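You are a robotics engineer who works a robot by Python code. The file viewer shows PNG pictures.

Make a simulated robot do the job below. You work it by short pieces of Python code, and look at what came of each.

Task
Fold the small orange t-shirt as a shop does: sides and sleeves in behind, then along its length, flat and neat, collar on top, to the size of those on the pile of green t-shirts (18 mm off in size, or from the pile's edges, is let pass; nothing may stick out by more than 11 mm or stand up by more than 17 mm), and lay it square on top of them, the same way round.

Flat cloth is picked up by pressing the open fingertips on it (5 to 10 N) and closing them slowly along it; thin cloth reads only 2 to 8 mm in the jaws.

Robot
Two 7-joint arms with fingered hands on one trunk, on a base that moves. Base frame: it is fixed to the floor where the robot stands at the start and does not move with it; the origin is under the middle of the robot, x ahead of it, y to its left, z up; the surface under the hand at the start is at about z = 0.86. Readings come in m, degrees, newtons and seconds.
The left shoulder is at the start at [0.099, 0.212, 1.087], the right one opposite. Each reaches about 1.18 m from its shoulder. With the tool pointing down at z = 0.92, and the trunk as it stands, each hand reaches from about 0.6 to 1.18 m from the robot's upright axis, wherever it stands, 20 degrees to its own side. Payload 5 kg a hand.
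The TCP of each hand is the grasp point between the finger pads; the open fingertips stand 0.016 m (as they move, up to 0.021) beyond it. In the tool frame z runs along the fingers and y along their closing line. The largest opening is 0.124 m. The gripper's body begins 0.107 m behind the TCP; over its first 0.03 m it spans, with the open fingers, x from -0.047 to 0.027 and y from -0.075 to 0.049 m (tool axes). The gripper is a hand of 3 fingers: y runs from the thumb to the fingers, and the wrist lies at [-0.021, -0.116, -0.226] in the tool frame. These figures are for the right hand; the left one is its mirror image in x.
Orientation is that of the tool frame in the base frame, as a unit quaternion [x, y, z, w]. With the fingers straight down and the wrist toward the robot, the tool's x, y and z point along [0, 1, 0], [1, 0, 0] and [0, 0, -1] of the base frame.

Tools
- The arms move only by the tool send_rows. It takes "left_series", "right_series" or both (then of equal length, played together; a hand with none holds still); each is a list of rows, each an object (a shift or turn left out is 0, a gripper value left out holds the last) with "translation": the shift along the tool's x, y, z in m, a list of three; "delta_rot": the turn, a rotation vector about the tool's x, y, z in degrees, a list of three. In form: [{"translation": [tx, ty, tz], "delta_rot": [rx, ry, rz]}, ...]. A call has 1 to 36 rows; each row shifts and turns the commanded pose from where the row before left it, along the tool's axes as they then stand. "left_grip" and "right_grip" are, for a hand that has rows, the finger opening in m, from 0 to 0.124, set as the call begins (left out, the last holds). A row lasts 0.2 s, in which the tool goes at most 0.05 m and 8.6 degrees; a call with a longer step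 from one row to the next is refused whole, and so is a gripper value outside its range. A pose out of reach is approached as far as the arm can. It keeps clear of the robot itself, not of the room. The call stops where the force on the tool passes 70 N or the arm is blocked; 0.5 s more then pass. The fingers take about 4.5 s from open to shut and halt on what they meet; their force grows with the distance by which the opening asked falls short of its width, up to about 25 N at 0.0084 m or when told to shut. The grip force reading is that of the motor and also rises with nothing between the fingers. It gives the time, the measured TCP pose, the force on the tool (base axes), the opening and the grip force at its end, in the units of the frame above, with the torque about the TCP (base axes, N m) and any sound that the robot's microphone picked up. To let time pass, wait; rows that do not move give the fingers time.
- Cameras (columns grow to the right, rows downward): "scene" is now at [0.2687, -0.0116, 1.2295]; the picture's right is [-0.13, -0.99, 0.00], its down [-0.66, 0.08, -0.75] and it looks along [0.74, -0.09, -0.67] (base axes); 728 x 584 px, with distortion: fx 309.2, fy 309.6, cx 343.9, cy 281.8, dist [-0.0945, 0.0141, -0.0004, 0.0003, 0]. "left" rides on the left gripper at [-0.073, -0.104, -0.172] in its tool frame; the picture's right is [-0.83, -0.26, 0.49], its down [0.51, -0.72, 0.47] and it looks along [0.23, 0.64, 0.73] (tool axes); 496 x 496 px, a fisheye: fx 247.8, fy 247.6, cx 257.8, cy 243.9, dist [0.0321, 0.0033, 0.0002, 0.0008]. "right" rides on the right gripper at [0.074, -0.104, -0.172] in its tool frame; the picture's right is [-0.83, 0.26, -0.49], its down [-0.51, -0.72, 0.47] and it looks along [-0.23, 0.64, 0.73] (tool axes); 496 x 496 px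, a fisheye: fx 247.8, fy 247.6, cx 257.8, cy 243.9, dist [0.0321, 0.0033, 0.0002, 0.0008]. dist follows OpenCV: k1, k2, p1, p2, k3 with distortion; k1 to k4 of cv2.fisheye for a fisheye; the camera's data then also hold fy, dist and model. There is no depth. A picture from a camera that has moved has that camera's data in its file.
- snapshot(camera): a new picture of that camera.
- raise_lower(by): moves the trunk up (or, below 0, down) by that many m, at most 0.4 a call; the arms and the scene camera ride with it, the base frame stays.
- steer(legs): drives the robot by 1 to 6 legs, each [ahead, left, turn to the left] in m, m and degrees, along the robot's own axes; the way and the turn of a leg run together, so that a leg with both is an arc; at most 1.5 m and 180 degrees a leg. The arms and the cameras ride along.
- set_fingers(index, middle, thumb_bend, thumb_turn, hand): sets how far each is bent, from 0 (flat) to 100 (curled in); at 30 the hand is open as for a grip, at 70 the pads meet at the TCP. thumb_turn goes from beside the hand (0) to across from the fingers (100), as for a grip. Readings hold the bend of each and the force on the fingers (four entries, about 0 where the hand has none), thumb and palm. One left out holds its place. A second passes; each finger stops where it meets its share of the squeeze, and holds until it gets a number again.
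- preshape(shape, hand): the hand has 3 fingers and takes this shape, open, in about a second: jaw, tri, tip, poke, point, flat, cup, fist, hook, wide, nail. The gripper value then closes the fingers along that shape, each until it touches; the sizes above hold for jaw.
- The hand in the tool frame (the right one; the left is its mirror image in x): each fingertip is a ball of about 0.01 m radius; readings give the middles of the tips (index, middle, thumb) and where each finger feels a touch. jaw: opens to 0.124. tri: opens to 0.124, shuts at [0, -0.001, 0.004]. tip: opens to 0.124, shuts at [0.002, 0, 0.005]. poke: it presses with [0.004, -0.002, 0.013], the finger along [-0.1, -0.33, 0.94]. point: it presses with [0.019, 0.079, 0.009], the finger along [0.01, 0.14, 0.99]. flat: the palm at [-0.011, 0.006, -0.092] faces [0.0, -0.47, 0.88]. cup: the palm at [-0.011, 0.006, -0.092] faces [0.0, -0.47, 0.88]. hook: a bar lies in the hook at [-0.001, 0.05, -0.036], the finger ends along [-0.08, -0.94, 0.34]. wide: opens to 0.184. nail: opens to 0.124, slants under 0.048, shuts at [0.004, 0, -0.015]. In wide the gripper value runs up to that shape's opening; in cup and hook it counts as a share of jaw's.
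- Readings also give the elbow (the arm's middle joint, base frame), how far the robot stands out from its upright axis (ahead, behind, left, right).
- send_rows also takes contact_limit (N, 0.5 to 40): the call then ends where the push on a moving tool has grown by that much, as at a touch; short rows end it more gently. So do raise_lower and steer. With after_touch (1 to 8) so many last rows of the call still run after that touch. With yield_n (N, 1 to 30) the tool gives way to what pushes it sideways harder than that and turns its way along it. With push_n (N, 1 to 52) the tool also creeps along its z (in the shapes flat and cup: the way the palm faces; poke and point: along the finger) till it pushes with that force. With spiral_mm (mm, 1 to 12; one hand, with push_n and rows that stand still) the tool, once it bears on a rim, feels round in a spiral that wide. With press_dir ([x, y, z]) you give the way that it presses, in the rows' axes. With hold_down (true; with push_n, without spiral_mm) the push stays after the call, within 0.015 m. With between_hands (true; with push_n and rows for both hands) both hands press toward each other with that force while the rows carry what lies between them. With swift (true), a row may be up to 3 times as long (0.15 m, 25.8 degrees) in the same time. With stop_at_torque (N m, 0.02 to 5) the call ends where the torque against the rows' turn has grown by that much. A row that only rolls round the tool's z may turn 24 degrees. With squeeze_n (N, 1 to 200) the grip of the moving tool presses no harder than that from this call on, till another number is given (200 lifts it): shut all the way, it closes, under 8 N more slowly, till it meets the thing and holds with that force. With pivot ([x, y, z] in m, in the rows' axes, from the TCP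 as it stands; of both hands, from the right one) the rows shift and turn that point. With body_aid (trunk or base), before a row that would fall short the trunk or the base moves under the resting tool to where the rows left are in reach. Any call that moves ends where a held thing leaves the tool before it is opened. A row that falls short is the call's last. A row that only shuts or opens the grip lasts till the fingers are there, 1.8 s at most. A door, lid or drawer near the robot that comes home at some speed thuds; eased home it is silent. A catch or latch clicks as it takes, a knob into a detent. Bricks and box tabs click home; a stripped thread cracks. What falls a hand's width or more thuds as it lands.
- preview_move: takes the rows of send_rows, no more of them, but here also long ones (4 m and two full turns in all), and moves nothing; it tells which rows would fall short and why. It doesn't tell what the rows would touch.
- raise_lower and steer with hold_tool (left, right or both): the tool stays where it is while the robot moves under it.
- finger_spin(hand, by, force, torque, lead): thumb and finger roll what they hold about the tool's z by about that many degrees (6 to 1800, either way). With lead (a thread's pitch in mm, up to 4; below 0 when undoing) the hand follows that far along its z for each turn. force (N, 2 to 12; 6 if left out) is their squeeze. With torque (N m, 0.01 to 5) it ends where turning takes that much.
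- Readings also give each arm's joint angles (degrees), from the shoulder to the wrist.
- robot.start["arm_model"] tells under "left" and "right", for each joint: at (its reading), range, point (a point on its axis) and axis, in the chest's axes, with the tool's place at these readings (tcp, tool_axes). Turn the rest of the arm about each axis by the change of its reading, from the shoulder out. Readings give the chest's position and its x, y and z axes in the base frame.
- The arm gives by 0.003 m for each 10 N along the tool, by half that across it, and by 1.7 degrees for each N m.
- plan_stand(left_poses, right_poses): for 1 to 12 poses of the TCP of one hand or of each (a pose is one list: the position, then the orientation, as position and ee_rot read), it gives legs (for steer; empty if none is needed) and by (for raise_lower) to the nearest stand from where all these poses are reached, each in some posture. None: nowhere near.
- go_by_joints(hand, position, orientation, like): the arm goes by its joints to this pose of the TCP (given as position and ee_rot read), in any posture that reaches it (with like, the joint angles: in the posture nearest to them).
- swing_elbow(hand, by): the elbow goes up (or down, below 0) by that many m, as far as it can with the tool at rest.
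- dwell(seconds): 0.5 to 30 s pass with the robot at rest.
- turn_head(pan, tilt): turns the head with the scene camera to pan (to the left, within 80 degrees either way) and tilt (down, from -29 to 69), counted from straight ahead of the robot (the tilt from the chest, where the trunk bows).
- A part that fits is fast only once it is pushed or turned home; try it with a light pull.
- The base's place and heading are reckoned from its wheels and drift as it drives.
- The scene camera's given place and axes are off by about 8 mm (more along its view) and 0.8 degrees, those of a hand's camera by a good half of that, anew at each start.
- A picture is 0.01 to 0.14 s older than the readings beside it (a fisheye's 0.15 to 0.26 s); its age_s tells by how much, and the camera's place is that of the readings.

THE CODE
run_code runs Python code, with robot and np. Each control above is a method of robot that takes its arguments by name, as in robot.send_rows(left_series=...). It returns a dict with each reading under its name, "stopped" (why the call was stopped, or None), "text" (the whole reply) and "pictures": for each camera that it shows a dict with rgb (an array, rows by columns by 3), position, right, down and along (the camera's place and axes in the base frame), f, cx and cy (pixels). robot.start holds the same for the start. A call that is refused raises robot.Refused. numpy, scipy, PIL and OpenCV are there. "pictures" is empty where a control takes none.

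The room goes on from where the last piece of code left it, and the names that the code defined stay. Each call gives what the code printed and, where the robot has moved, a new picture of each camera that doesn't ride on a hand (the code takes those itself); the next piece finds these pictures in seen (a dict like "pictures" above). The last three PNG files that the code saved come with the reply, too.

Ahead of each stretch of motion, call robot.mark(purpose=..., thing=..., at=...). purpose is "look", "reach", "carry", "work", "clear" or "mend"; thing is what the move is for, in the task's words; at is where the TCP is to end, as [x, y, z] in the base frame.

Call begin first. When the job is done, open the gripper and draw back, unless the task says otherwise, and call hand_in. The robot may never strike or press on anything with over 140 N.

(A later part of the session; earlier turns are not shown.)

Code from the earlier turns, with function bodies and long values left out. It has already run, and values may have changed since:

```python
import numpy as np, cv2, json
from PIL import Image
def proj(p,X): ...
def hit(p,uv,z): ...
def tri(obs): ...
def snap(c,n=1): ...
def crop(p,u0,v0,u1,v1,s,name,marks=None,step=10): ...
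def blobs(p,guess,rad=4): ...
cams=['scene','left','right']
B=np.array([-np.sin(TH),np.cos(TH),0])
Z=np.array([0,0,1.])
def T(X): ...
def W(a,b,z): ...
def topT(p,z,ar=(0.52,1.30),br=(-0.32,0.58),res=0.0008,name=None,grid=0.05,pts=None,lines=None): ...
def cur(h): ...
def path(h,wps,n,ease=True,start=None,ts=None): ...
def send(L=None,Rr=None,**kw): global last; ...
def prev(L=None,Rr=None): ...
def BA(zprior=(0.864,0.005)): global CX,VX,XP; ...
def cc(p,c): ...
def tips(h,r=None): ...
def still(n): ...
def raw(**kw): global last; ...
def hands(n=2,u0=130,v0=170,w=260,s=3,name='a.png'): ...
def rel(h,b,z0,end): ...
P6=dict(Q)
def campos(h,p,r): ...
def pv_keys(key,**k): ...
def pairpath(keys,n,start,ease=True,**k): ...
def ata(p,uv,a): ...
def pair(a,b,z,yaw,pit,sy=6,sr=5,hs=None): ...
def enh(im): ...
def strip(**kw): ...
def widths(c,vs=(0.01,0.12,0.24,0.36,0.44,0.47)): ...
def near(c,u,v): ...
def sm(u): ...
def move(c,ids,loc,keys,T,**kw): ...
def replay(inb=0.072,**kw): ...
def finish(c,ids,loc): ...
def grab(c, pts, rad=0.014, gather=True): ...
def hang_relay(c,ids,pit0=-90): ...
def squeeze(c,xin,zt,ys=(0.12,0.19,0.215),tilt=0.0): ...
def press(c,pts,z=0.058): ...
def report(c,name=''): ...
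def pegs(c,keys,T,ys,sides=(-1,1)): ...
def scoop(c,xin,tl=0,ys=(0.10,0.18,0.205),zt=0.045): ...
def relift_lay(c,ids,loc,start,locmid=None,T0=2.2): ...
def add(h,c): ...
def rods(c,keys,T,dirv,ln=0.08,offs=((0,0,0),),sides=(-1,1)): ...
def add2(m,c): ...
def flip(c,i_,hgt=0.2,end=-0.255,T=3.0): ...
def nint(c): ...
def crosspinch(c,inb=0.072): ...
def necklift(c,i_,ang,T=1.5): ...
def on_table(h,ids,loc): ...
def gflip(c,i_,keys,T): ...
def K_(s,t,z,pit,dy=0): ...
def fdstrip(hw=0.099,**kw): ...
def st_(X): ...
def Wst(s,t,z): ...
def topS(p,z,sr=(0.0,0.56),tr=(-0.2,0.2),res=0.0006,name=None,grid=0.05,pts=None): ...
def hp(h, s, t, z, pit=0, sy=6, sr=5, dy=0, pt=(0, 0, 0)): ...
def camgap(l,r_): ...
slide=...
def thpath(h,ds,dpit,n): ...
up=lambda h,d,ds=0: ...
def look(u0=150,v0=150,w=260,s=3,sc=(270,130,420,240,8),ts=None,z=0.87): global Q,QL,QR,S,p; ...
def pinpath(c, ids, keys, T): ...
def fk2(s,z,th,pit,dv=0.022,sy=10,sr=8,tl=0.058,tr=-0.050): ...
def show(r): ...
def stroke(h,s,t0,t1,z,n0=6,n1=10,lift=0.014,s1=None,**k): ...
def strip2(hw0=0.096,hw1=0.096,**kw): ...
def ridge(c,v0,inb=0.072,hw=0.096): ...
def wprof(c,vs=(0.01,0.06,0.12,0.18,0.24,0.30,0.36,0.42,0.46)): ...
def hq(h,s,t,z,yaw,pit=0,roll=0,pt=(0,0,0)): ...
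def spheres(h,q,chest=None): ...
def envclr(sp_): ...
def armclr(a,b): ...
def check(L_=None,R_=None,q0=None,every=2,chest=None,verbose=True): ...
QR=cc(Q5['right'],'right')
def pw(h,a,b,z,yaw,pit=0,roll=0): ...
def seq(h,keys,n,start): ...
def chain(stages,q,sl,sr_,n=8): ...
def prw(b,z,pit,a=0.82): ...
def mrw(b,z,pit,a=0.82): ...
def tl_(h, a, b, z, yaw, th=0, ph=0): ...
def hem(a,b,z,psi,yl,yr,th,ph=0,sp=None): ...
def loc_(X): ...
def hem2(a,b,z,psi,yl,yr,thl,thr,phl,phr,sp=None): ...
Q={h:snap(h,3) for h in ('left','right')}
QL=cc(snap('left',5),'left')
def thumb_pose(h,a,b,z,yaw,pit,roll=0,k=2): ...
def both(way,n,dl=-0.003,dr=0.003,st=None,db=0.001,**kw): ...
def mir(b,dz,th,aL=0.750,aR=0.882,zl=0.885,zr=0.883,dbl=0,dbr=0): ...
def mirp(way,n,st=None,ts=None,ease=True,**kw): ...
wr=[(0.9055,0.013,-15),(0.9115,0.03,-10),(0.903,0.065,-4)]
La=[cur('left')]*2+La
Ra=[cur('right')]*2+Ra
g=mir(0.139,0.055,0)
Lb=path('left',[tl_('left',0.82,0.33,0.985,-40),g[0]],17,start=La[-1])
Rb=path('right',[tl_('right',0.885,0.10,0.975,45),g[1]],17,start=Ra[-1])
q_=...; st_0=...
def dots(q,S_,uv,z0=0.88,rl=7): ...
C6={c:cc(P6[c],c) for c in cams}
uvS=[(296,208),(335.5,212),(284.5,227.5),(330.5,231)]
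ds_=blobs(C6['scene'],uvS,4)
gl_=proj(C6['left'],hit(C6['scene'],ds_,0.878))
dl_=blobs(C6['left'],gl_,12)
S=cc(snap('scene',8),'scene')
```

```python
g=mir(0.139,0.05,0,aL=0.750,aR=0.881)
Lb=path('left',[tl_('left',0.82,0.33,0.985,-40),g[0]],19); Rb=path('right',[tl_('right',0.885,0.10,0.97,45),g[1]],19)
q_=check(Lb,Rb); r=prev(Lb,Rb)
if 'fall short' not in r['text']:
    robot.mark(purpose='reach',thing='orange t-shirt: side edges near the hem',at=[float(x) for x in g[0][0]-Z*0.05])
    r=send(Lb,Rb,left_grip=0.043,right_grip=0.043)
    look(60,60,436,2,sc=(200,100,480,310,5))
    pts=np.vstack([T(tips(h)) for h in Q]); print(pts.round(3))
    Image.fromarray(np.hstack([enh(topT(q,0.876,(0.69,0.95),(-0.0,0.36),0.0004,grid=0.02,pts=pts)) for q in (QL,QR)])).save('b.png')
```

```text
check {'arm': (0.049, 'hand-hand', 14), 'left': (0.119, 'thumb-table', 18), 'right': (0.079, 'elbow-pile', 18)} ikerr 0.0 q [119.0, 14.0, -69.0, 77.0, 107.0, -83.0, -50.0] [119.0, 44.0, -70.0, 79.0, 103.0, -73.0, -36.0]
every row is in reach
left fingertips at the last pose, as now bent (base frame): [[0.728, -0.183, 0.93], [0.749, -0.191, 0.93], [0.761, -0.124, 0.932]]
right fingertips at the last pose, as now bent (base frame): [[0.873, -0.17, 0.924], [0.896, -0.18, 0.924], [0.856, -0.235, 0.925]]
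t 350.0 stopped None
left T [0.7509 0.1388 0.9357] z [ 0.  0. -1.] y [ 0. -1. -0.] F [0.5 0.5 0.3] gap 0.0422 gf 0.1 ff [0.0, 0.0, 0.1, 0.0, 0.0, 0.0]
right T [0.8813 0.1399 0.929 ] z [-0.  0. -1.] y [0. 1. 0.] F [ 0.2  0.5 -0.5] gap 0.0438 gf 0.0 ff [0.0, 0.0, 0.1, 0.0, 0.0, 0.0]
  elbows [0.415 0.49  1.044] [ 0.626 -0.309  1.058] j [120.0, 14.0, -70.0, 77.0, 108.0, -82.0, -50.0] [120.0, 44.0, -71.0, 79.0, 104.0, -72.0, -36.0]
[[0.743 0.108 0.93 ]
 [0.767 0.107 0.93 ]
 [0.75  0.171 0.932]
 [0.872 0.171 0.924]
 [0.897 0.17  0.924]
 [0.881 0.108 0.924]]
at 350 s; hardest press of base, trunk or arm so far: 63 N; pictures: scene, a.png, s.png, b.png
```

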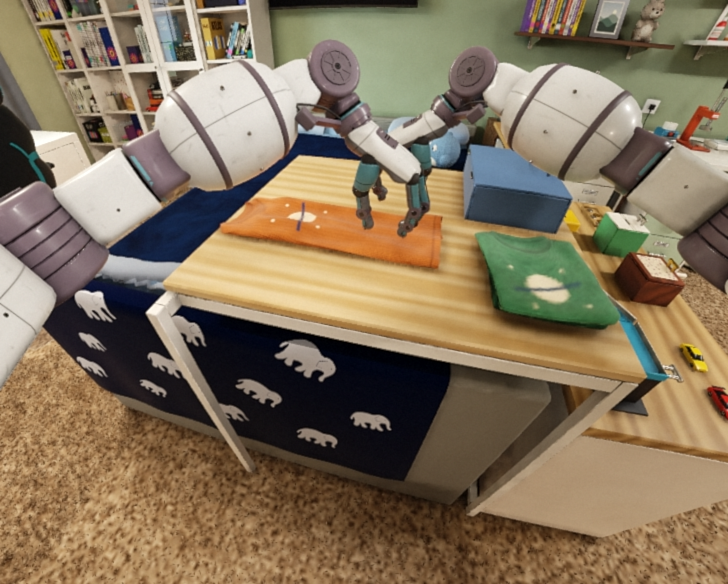

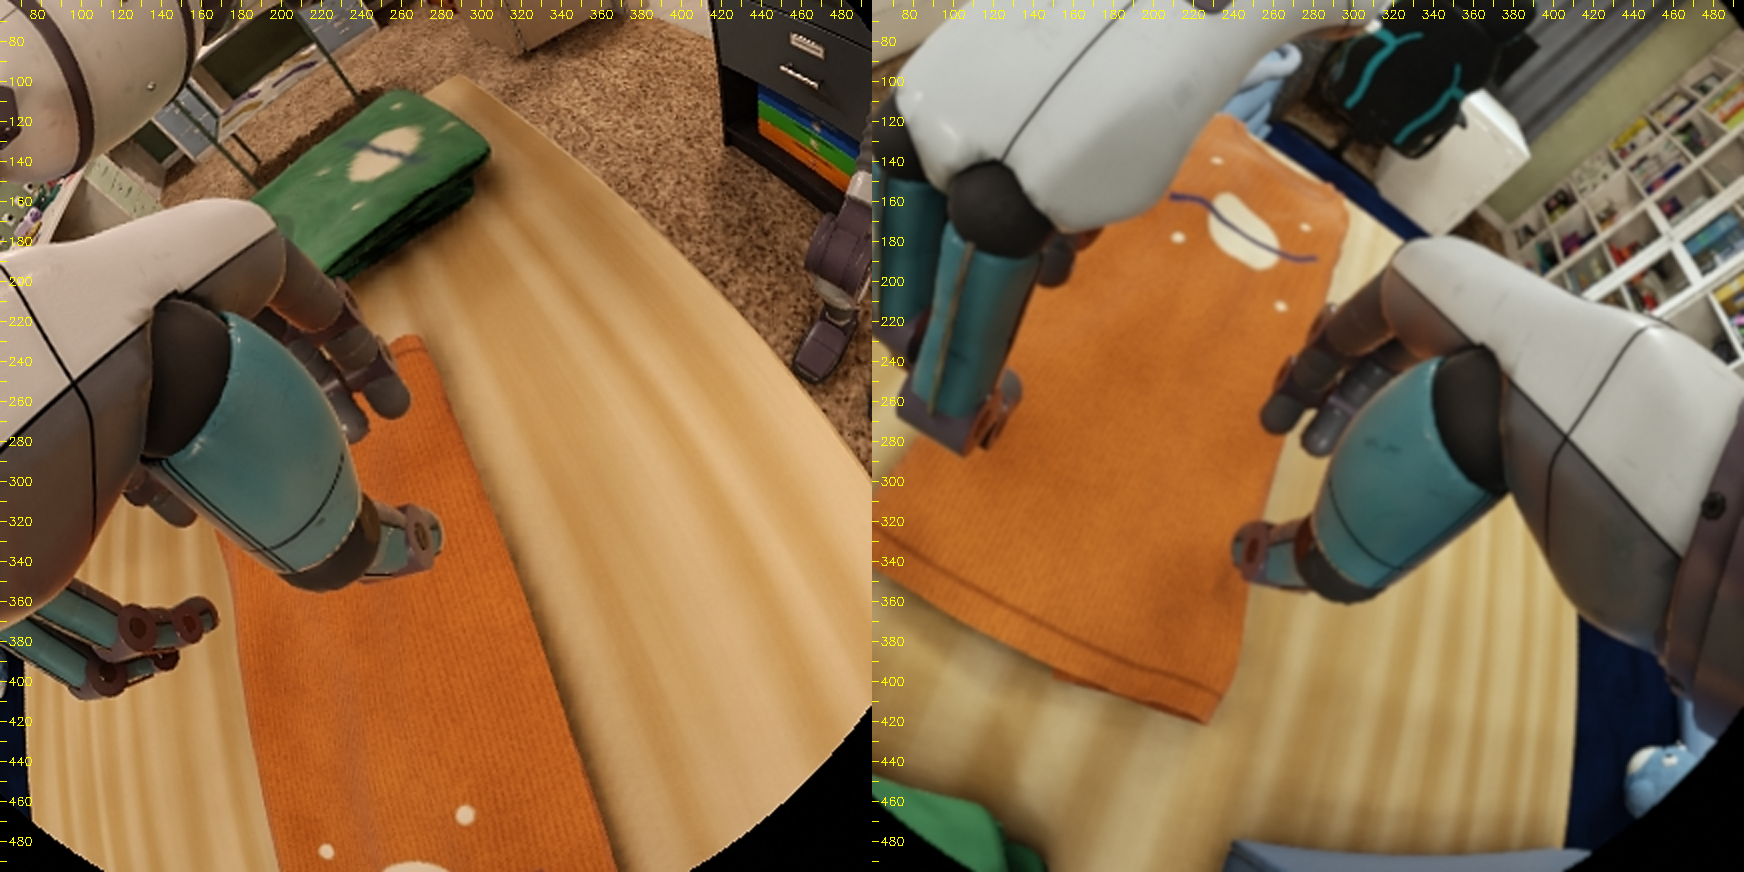

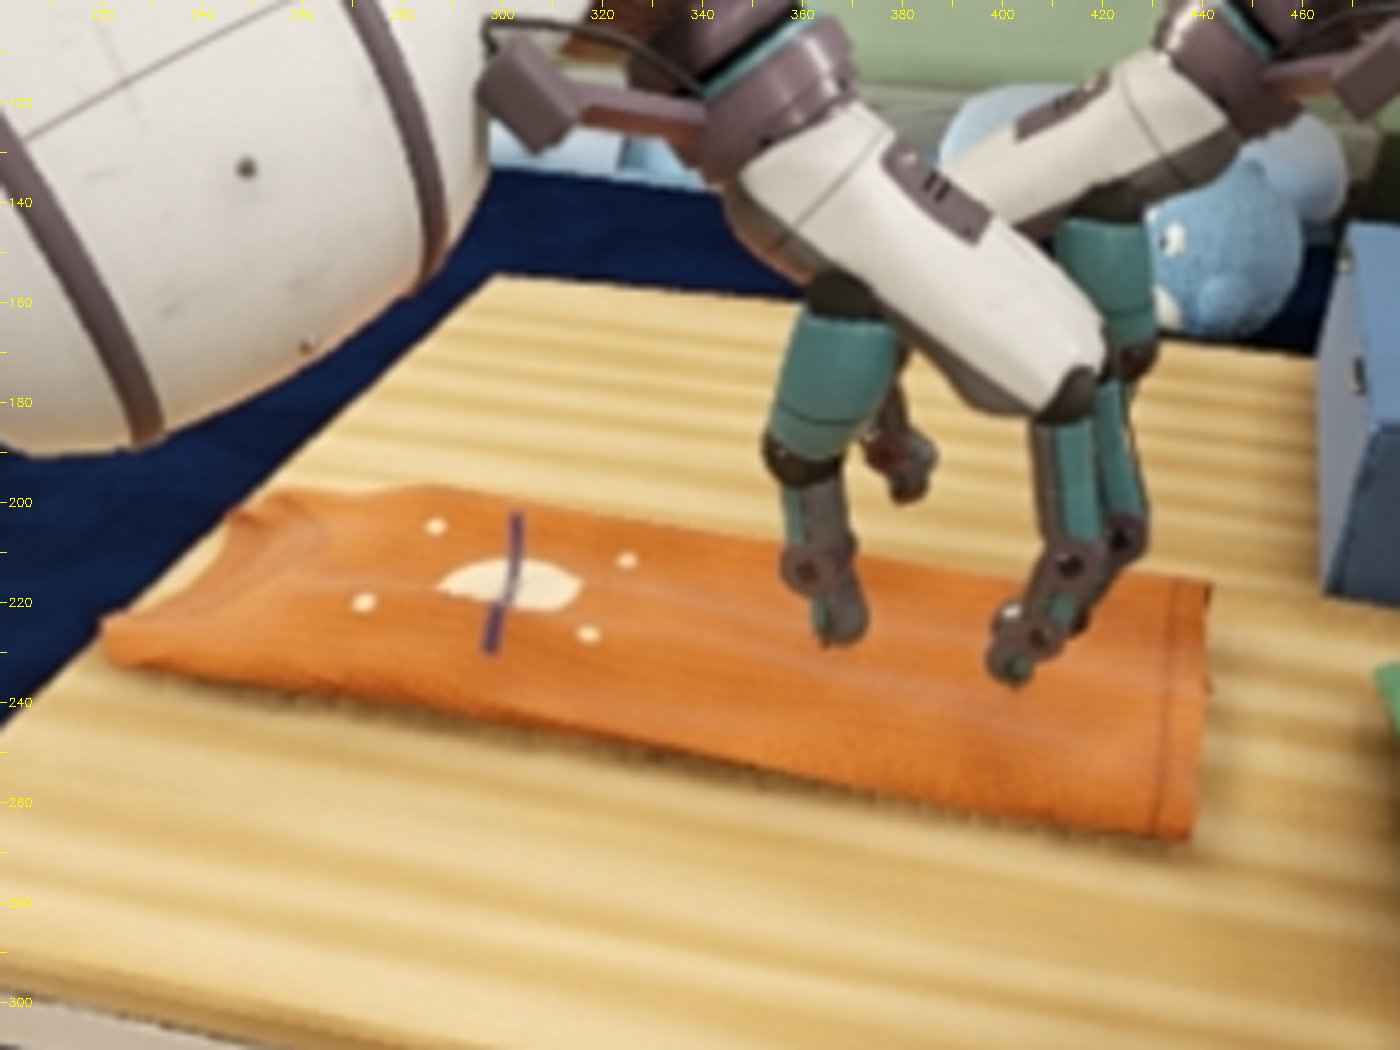

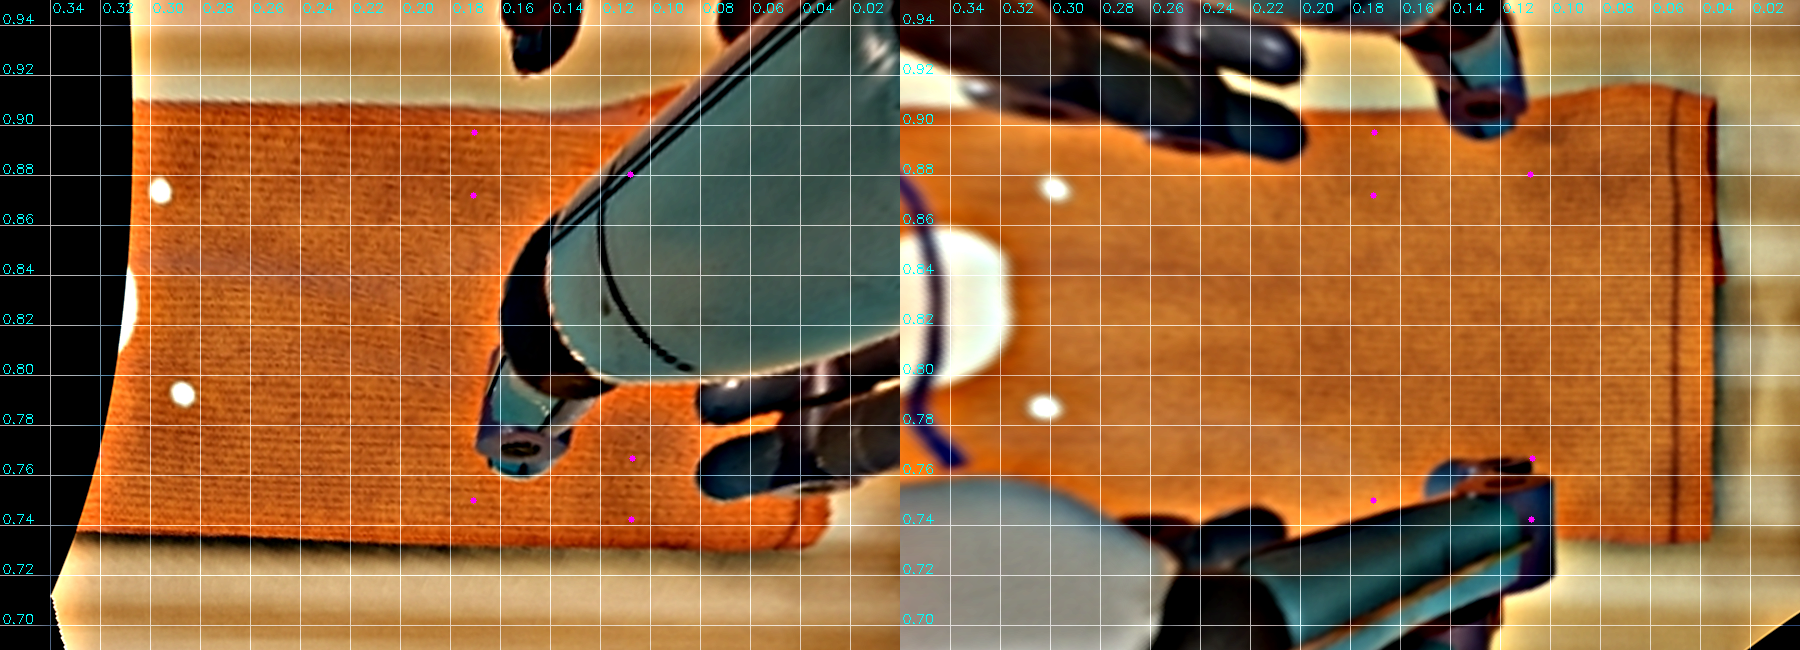

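```python
robot.mark(purpose='reach',thing='orange t-shirt: side edges near the hem',at=W(0.880,0.139,0.88).tolist())
r=robot.swing_elbow(hand='right',by=0.07); last=r; show(r)
L_,R_=mirp([(0.139,0.004,0)],6,aL=0.751,aR=0.880); q_=check(L_,R_); st_0=(L_[-1],R_[-1])
for nm,way in [('a up',[(0.17,0.025,0),(0.215,0.075,8),(0.28,0.135,22)]),('a down',[(0.267,0.10,30),(0.227,0.06,30),(0.188,0.032,26),(0.152,0.013,22)])]:
    L1,R1=mirp(way,10,st=st_0); print(nm,end=' '); q_=check(L1,R1,q0=q_); st_0=(L1[-1],R1[-1])
r=send(L_,R_)
r=raw(left_series=still(7),right_series=still(7),push_n=8)
print(np.vstack([T(tips(h)) for h in ('left','right')]).round(4))
look(130,180,300,3,sc=(300,150,480,290,6))
```

```text
t 351.3 stopped None
left T [0.7512 0.1389 0.9356] z [ 0.  0. -1.] y [ 0. -1. -0.] F [ 0.9  0.2 -0.2] gap 0.0422 gf 0.1 ff [0.1, 0.0, 0.0, 0.0, 0.1, 0.0]
right T [0.8815 0.1396 0.9291] z [-0.  0. -1.] y [0. 1. 0.] F [ 0.4  0.6 -0.3] gap 0.0438 gf 0.0 ff [0.0, 0.1, 0.0, 0.0, 0.0, 0.0]
  elbows [0.415 0.491 1.046] [ 0.622 -0.319  1.129] j [120.0, 14.0, -71.0, 77.0, 108.0, -82.0, -49.0] [134.0, 46.0, -94.0, 79.0, 118.0, -63.0, -40.0]
check {'arm': (0.051, 'hand-hand', 5), 'left': (0.073, 'thumb-table', 5), 'right': (0.067, 'thumb-table', 5)} ikerr 0.0 q [117.0, 15.0, -72.0, 78.0, 107.0, -80.0, -51.0] [131.0, 46.0, -94.0, 80.0, 117.0, -60.0, -41.0]
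a up check {'arm': (0.052, 'hand-cam', 0), 'left': (0.082, 'thumb-table', 0), 'right': (0.076, 'thumb-table', 0)} ikerr 0.0 q [133.0, 17.0, -76.0, 72.0, 103.0, -98.0, -53.0] [129.0, 39.0, -83.0, 74.0, 126.0, -51.0, -43.0]
a down check {'arm': (0.055, 'hand-cam', 9), 'left': (0.09, 'hand-table', 9), 'right': (0.052, 'wrist-box', 9)} ikerr 0.0 q [125.0, 10.0, -80.0, 77.0, 97.0, -89.0, -44.0] [118.0, 52.0, -80.0, 82.0, 129.0, -49.0, -54.0]
t 352.9 stopped None
left T [0.7507 0.1387 0.8889] z [-0.01  0.   -1.  ] y [ 0. -1. -0.] F [0.3 0.2 0.2] gap 0.0422 gf 0.0 ff [0.0, 0.0, 0.1, 0.0, 0.1, 0.0]
right T [0.8798 0.1389 0.8832] z [-0.  0. -1.] y [0. 1. 0.] F [ 0.   0.8 -0.2] gap 0.0438 gf 0.0 ff [0.0, 0.0, 0.0, 0.0, 0.0, 0.1]
  elbows [0.411 0.492 1.02 ] [ 0.622 -0.322  1.111] j [117.0, 15.0, -72.0, 78.0, 106.0, -80.0, -51.0] [130.0, 46.0, -94.0, 80.0, 116.0, -60.0, -41.0]
t 354.9 stopped None
left T [0.7506 0.1388 0.8814] z [ 0.   -0.01 -1.  ] y [-0.   -1.    0.01] F [2.1 0.3 8.5] gap 0.0426 gf 0.1 ff [0.1, 0.0, 0.1, 0.0, 0.1, 0.1]
right T [0.8792 0.1397 0.8761] z [ 0.  0. -1.] y [0. 1. 0.] F [ 0.5 -0.7  8.5] gap 0.0432 gf 0.0 ff [0.0, 0.0, 0.0, 0.1, 0.1, 0.1]
  elbows [0.409 0.492 1.013] [ 0.623 -0.322  1.106] j [116.0, 15.0, -71.0, 78.0, 106.0, -80.0, -52.0] [130.0, 46.0, -94.0, 80.0, 116.0, -59.0, -41.0]
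[[0.7409 0.1073 0.8766]
 [0.7669 0.1068 0.8769]
 [0.751  0.172  0.877 ]
 [0.8717 0.1703 0.8714]
 [0.8952 0.1701 0.8711]
 [0.8788 0.1065 0.8717]]
at 357 s; hardest press of base, trunk or arm so far: 63 N; pictures: scene, a.png, s.png
```

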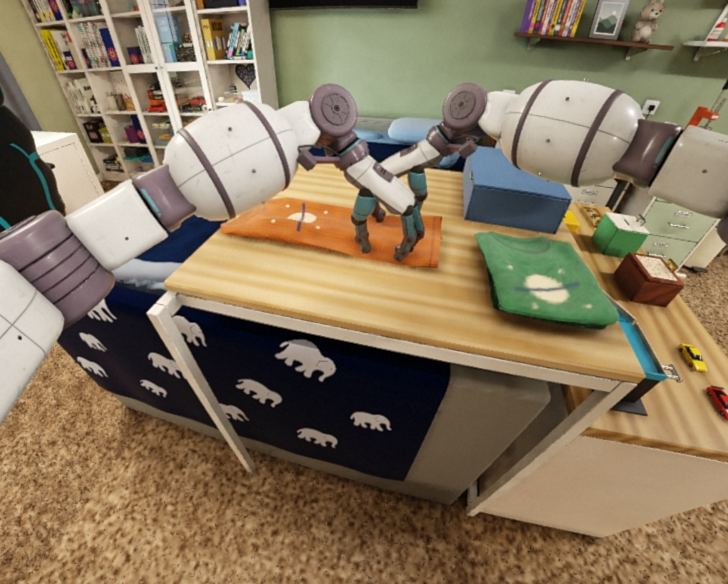

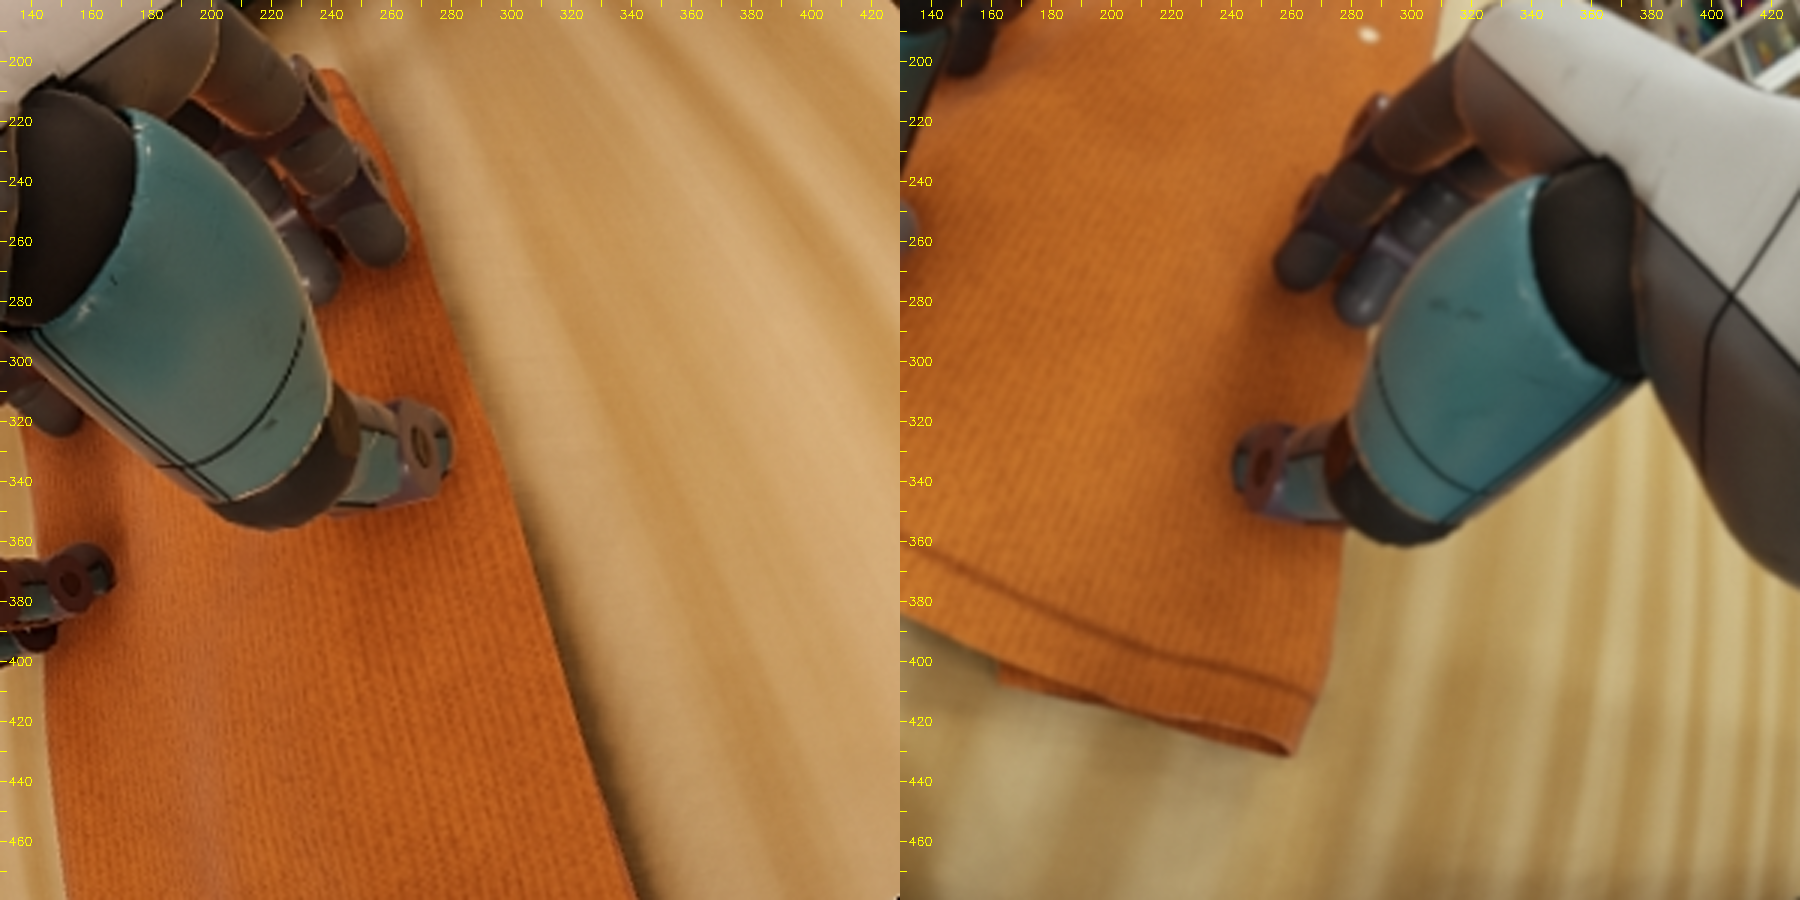

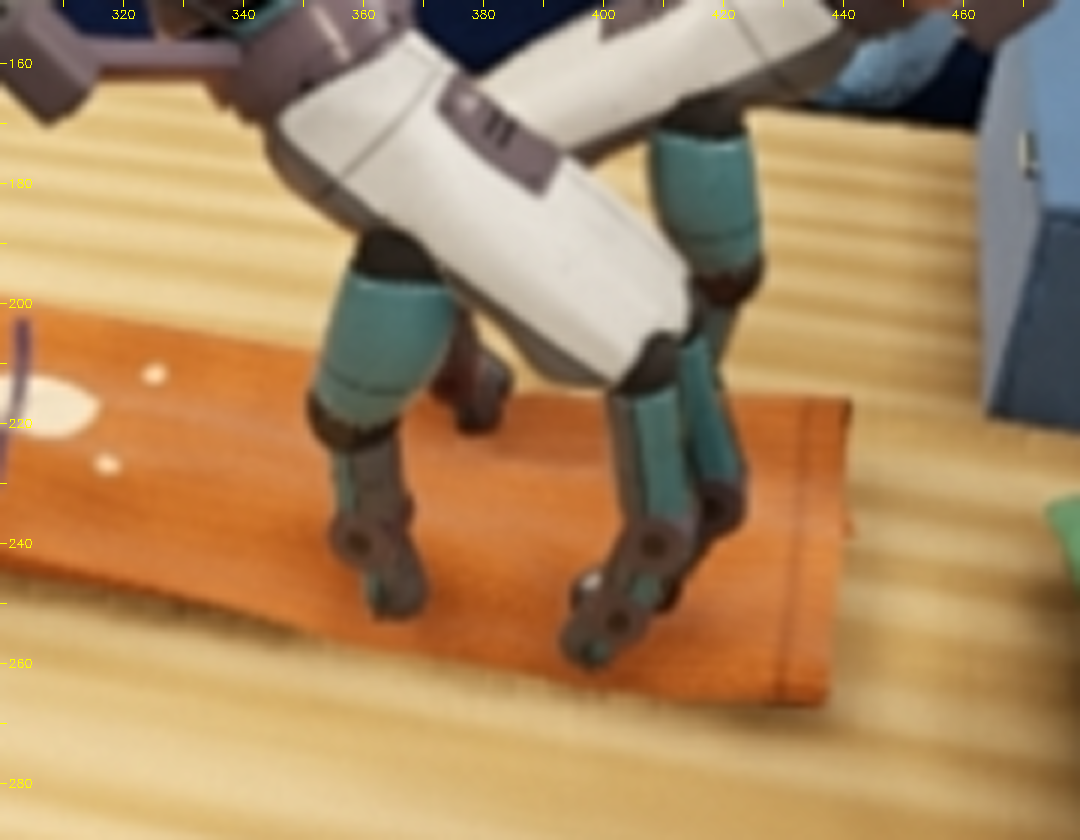

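```python
robot.mark(purpose='work',thing='orange t-shirt: pinch across the strip near the hem',at=W(0.751,0.157,0.881).tolist())
r=raw(left_series=slide('left',B*0.017,9)+still(3),right_series=slide('right',B*0.017,9)+still(3),push_n=8,left_grip=0.0,right_grip=0.0)
print(last['left_fingertips'],last['right_fingertips'])
KW=dict(aL=0.751,aR=0.880)
look(130,180,300,3,sc=(300,150,480,290,6))
```

```text
t 360.5 stopped None
left T [0.7499 0.1555 0.8809] z [ 0. -0. -1.] y [-0. -1.  0.] F [ 1.9 -0.1  7.7] gap 0.0 gf 24.9 ff [0.1, 0.0, 0.0, 0.0, 0.0, 0.0]
right T [0.8787 0.1564 0.8765] z [ 0.  0. -1.] y [0. 1. 0.] F [-2.2 -0.6  7.6] gap 0.0 gf 25.4 ff [0.0, 0.0, 0.1, 0.1, 0.1, 0.0]
  elbows [0.404 0.499 1.012] [ 0.627 -0.308  1.105] j [116.0, 16.0, -71.0, 78.0, 106.0, -81.0, -53.0] [129.0, 45.0, -94.0, 79.0, 115.0, -59.0, -40.0]
[[-0.0101, 0.0036, 0.0049], [0.0144, 0.0057, 0.004], [0.0008, -0.011, 0.0042]] [[0.0109, 0.0056, 0.0051], [-0.0158, 0.0062, 0.0048], [-0.0009, -0.0159, 0.004]]
at 361 s; hardest press of base, trunk or arm so far: 63 N; pictures: scene, a.png, s.png
```

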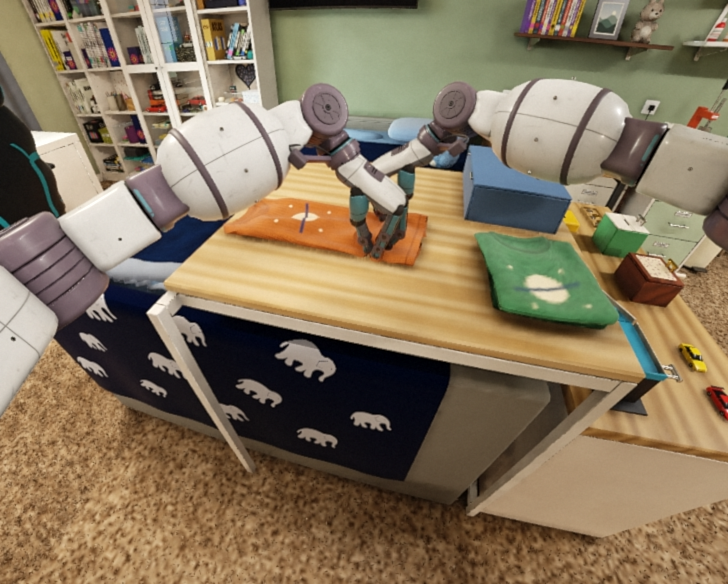

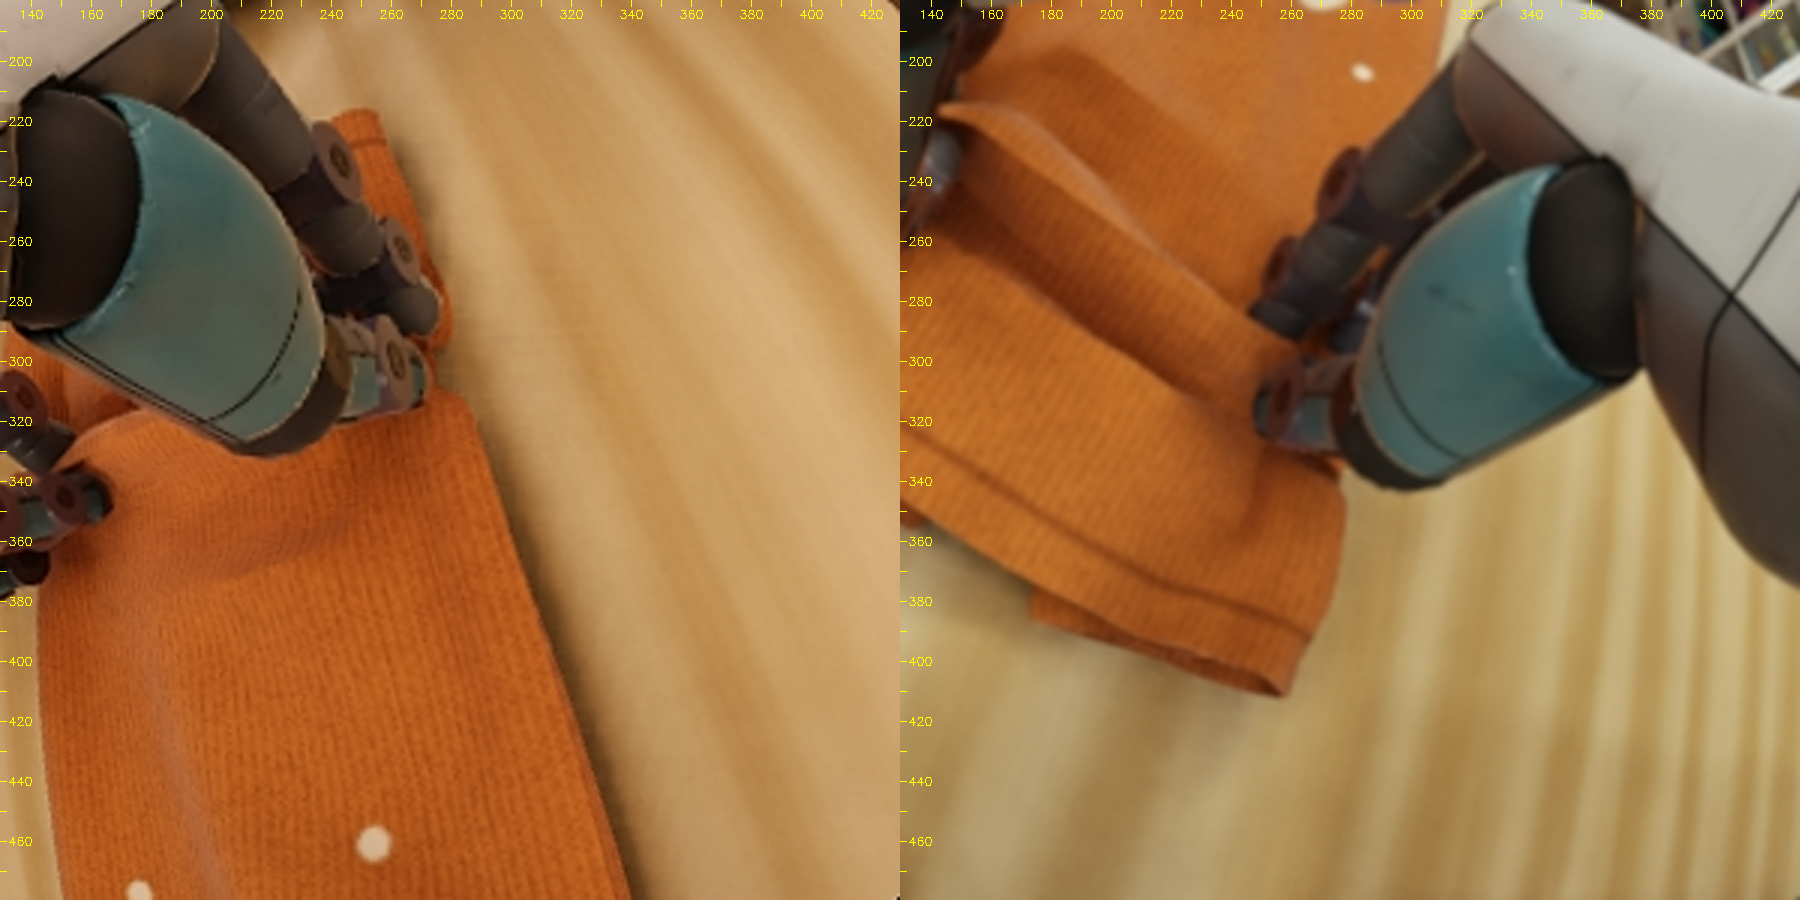

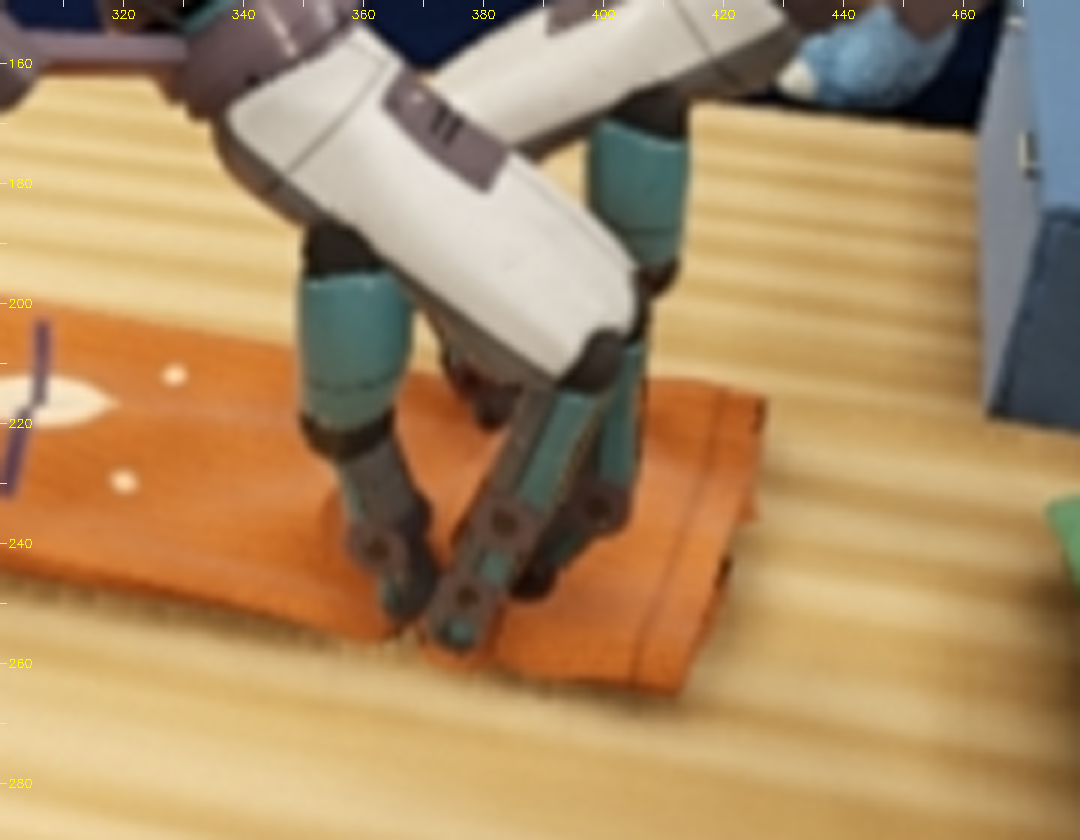

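```python
L1,R1=mirp([(0.168,0.022,0),(0.208,0.07,8),(0.268,0.122,22)],14,**KW); check(L1,R1); r=prev(L1,R1)
if 'fall short' not in r['text']:
    robot.mark(purpose='work',thing='orange t-shirt: turn the hem end under',at=[float(x) for x in L1[-1][0]])
    r=send(L1,R1)
    look(30,150,346,2.5 if False else 2,sc=(220,120,420,280,7))
```

```text
check {'arm': (0.051, 'hand-hand', 0), 'left': (0.074, 'thumb-table', 0), 'right': (0.07, 'thumb-table', 0)} ikerr 0.0 q [131.0, 16.0, -76.0, 73.0, 102.0, -98.0, -53.0] [127.0, 40.0, -82.0, 75.0, 126.0, -50.0, -44.0]
every row is in reach
left fingertips at the last pose, as now bent (base frame): [[0.788, -0.034, 0.996], [0.81, -0.045, 0.996], [0.803, -0.025, 1.003]]
right fingertips at the last pose, as now bent (base frame): [[0.917, -0.076, 0.994], [0.934, -0.085, 0.993], [0.916, -0.097, 0.987]]
t 364.1 stopped None
left T [0.7525 0.2681 1.002 ] z [-0.01  0.37 -0.93] y [-0.   -0.93 -0.37] F [ 1.9  0.4 -0.4] gap 0.0 gf 25.2 ff [0.1, 0.0, 0.0, 0.0, 0.0, 0.0]
right T [0.8817 0.2682 0.9958] z [-0.01  0.37 -0.93] y [-0.    0.93  0.37] F [-0.4  0.4 -0.8] gap 0.0 gf 25.2 ff [0.0, 0.0, 0.0, 0.0, 0.0, 0.1]
  elbows [0.406 0.504 1.131] [ 0.639 -0.271  1.095] j [131.0, 16.0, -76.0, 73.0, 102.0, -98.0, -53.0] [127.0, 40.0, -82.0, 75.0, 126.0, -51.0, -44.0]
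at 365 s; hardest press of base, trunk or arm so far: 63 N; pictures: scene, a.png, s.png
```

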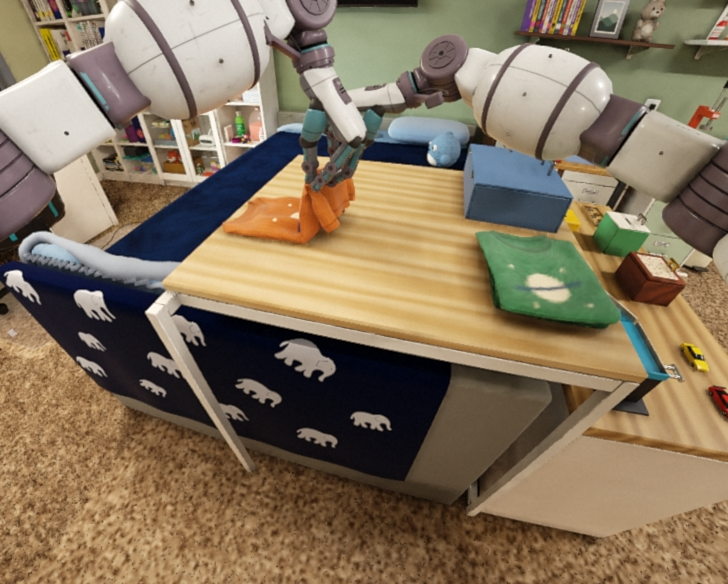

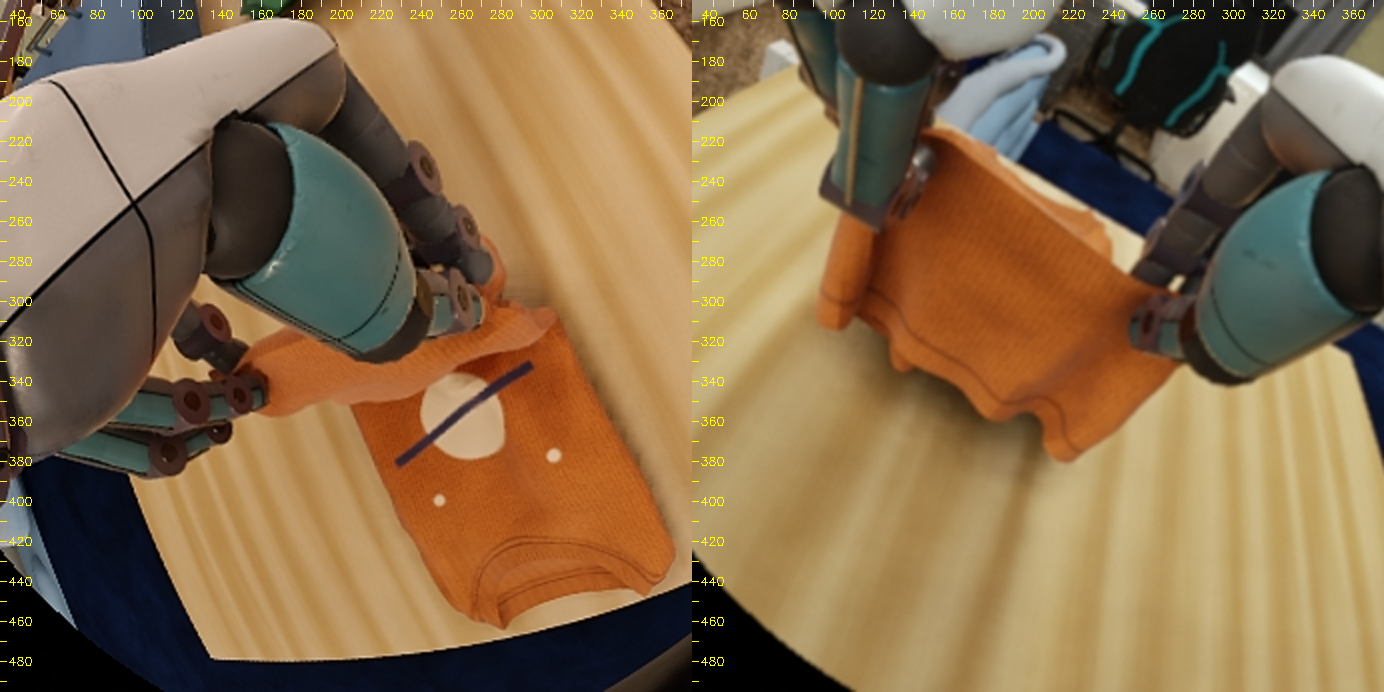

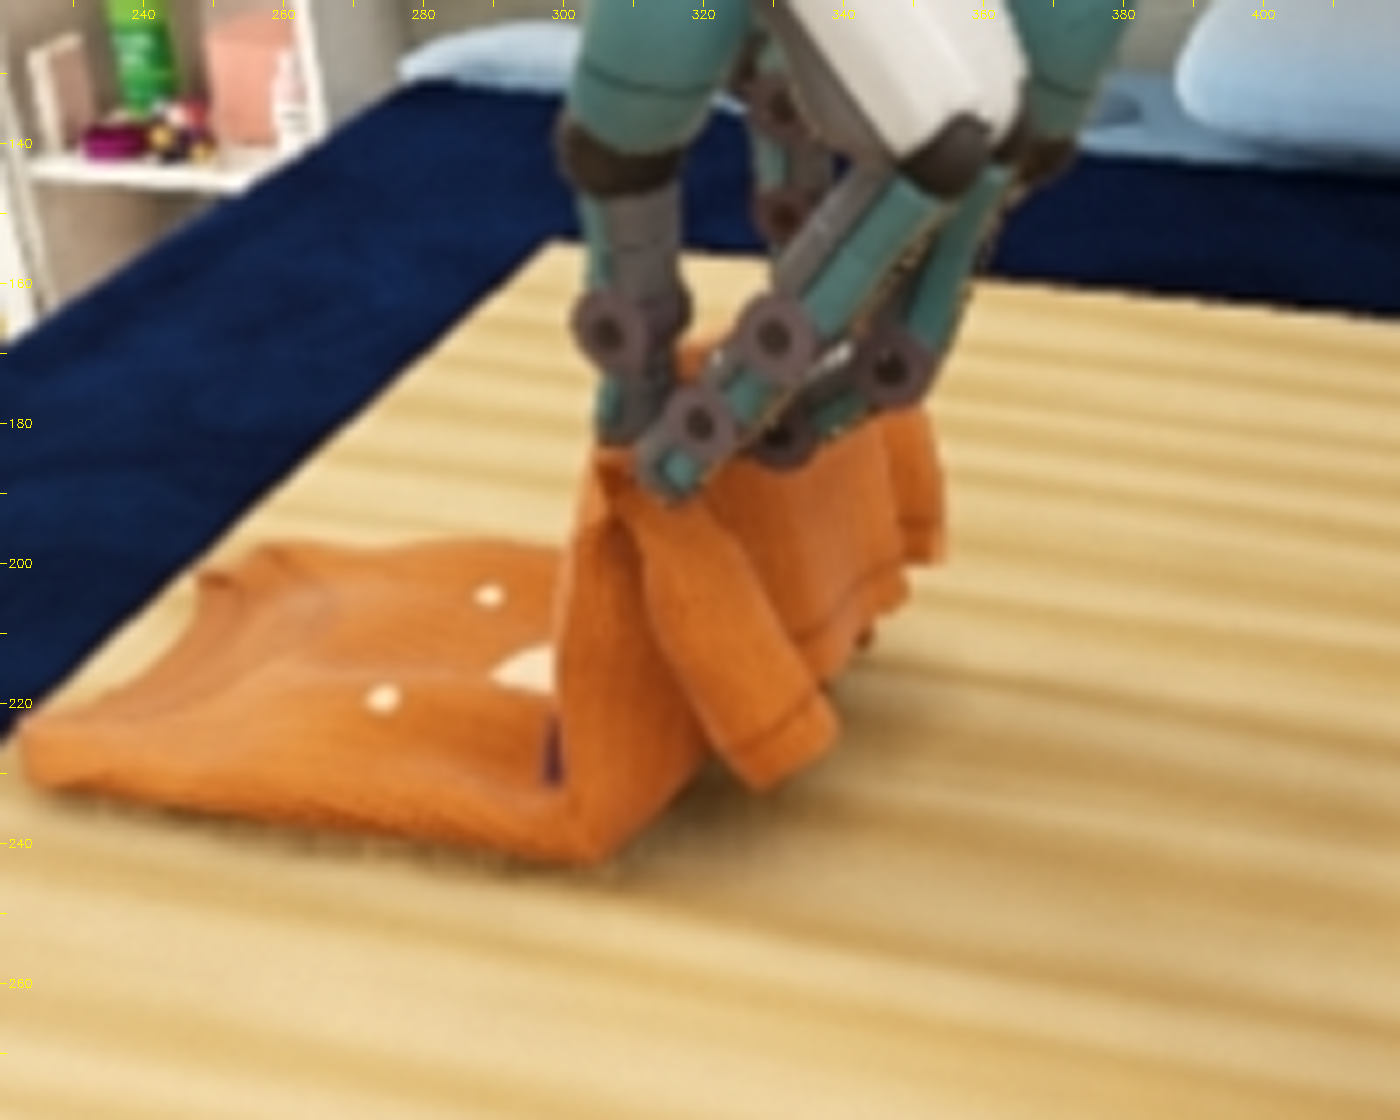

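```python
for nm,uvr,uvs in [('near corner',(101,314),(329,232)),('near c2',(109,309),(338,225)),('far',(218,380),(354,199.5)),('mid',(182,359),(349,206)),('flap',(135,335),(343,212))]:
    X,e=tri([(QR,uvr),(S,uvs)]); print(nm,T(X).round(3),e)
QR=cc(snap('right',5),'right'); crop(QR,70,200,290,400,6,'a.png')
```

```text
near corner [0.761 0.25  0.89 ] [array([ 1.1, -1.7]), array([0.9, 0.7])]
near c2 [0.768 0.24  0.909] [array([-3.1,  4.6]), array([-2.2, -1.7])]
far [0.897 0.234 0.9  ] [array([-0.1,  0.3]), array([-0.1, -0.1])]
mid [0.853 0.235 0.906] [array([-0.6,  1.1]), array([-0.5, -0.3])]
flap [0.803 0.233 0.916] [array([ 0.9, -1.5]), array([0.6, 0.5])]
at 365 s; hardest press of base, trunk or arm so far: 63 N; pictures: a.png
```

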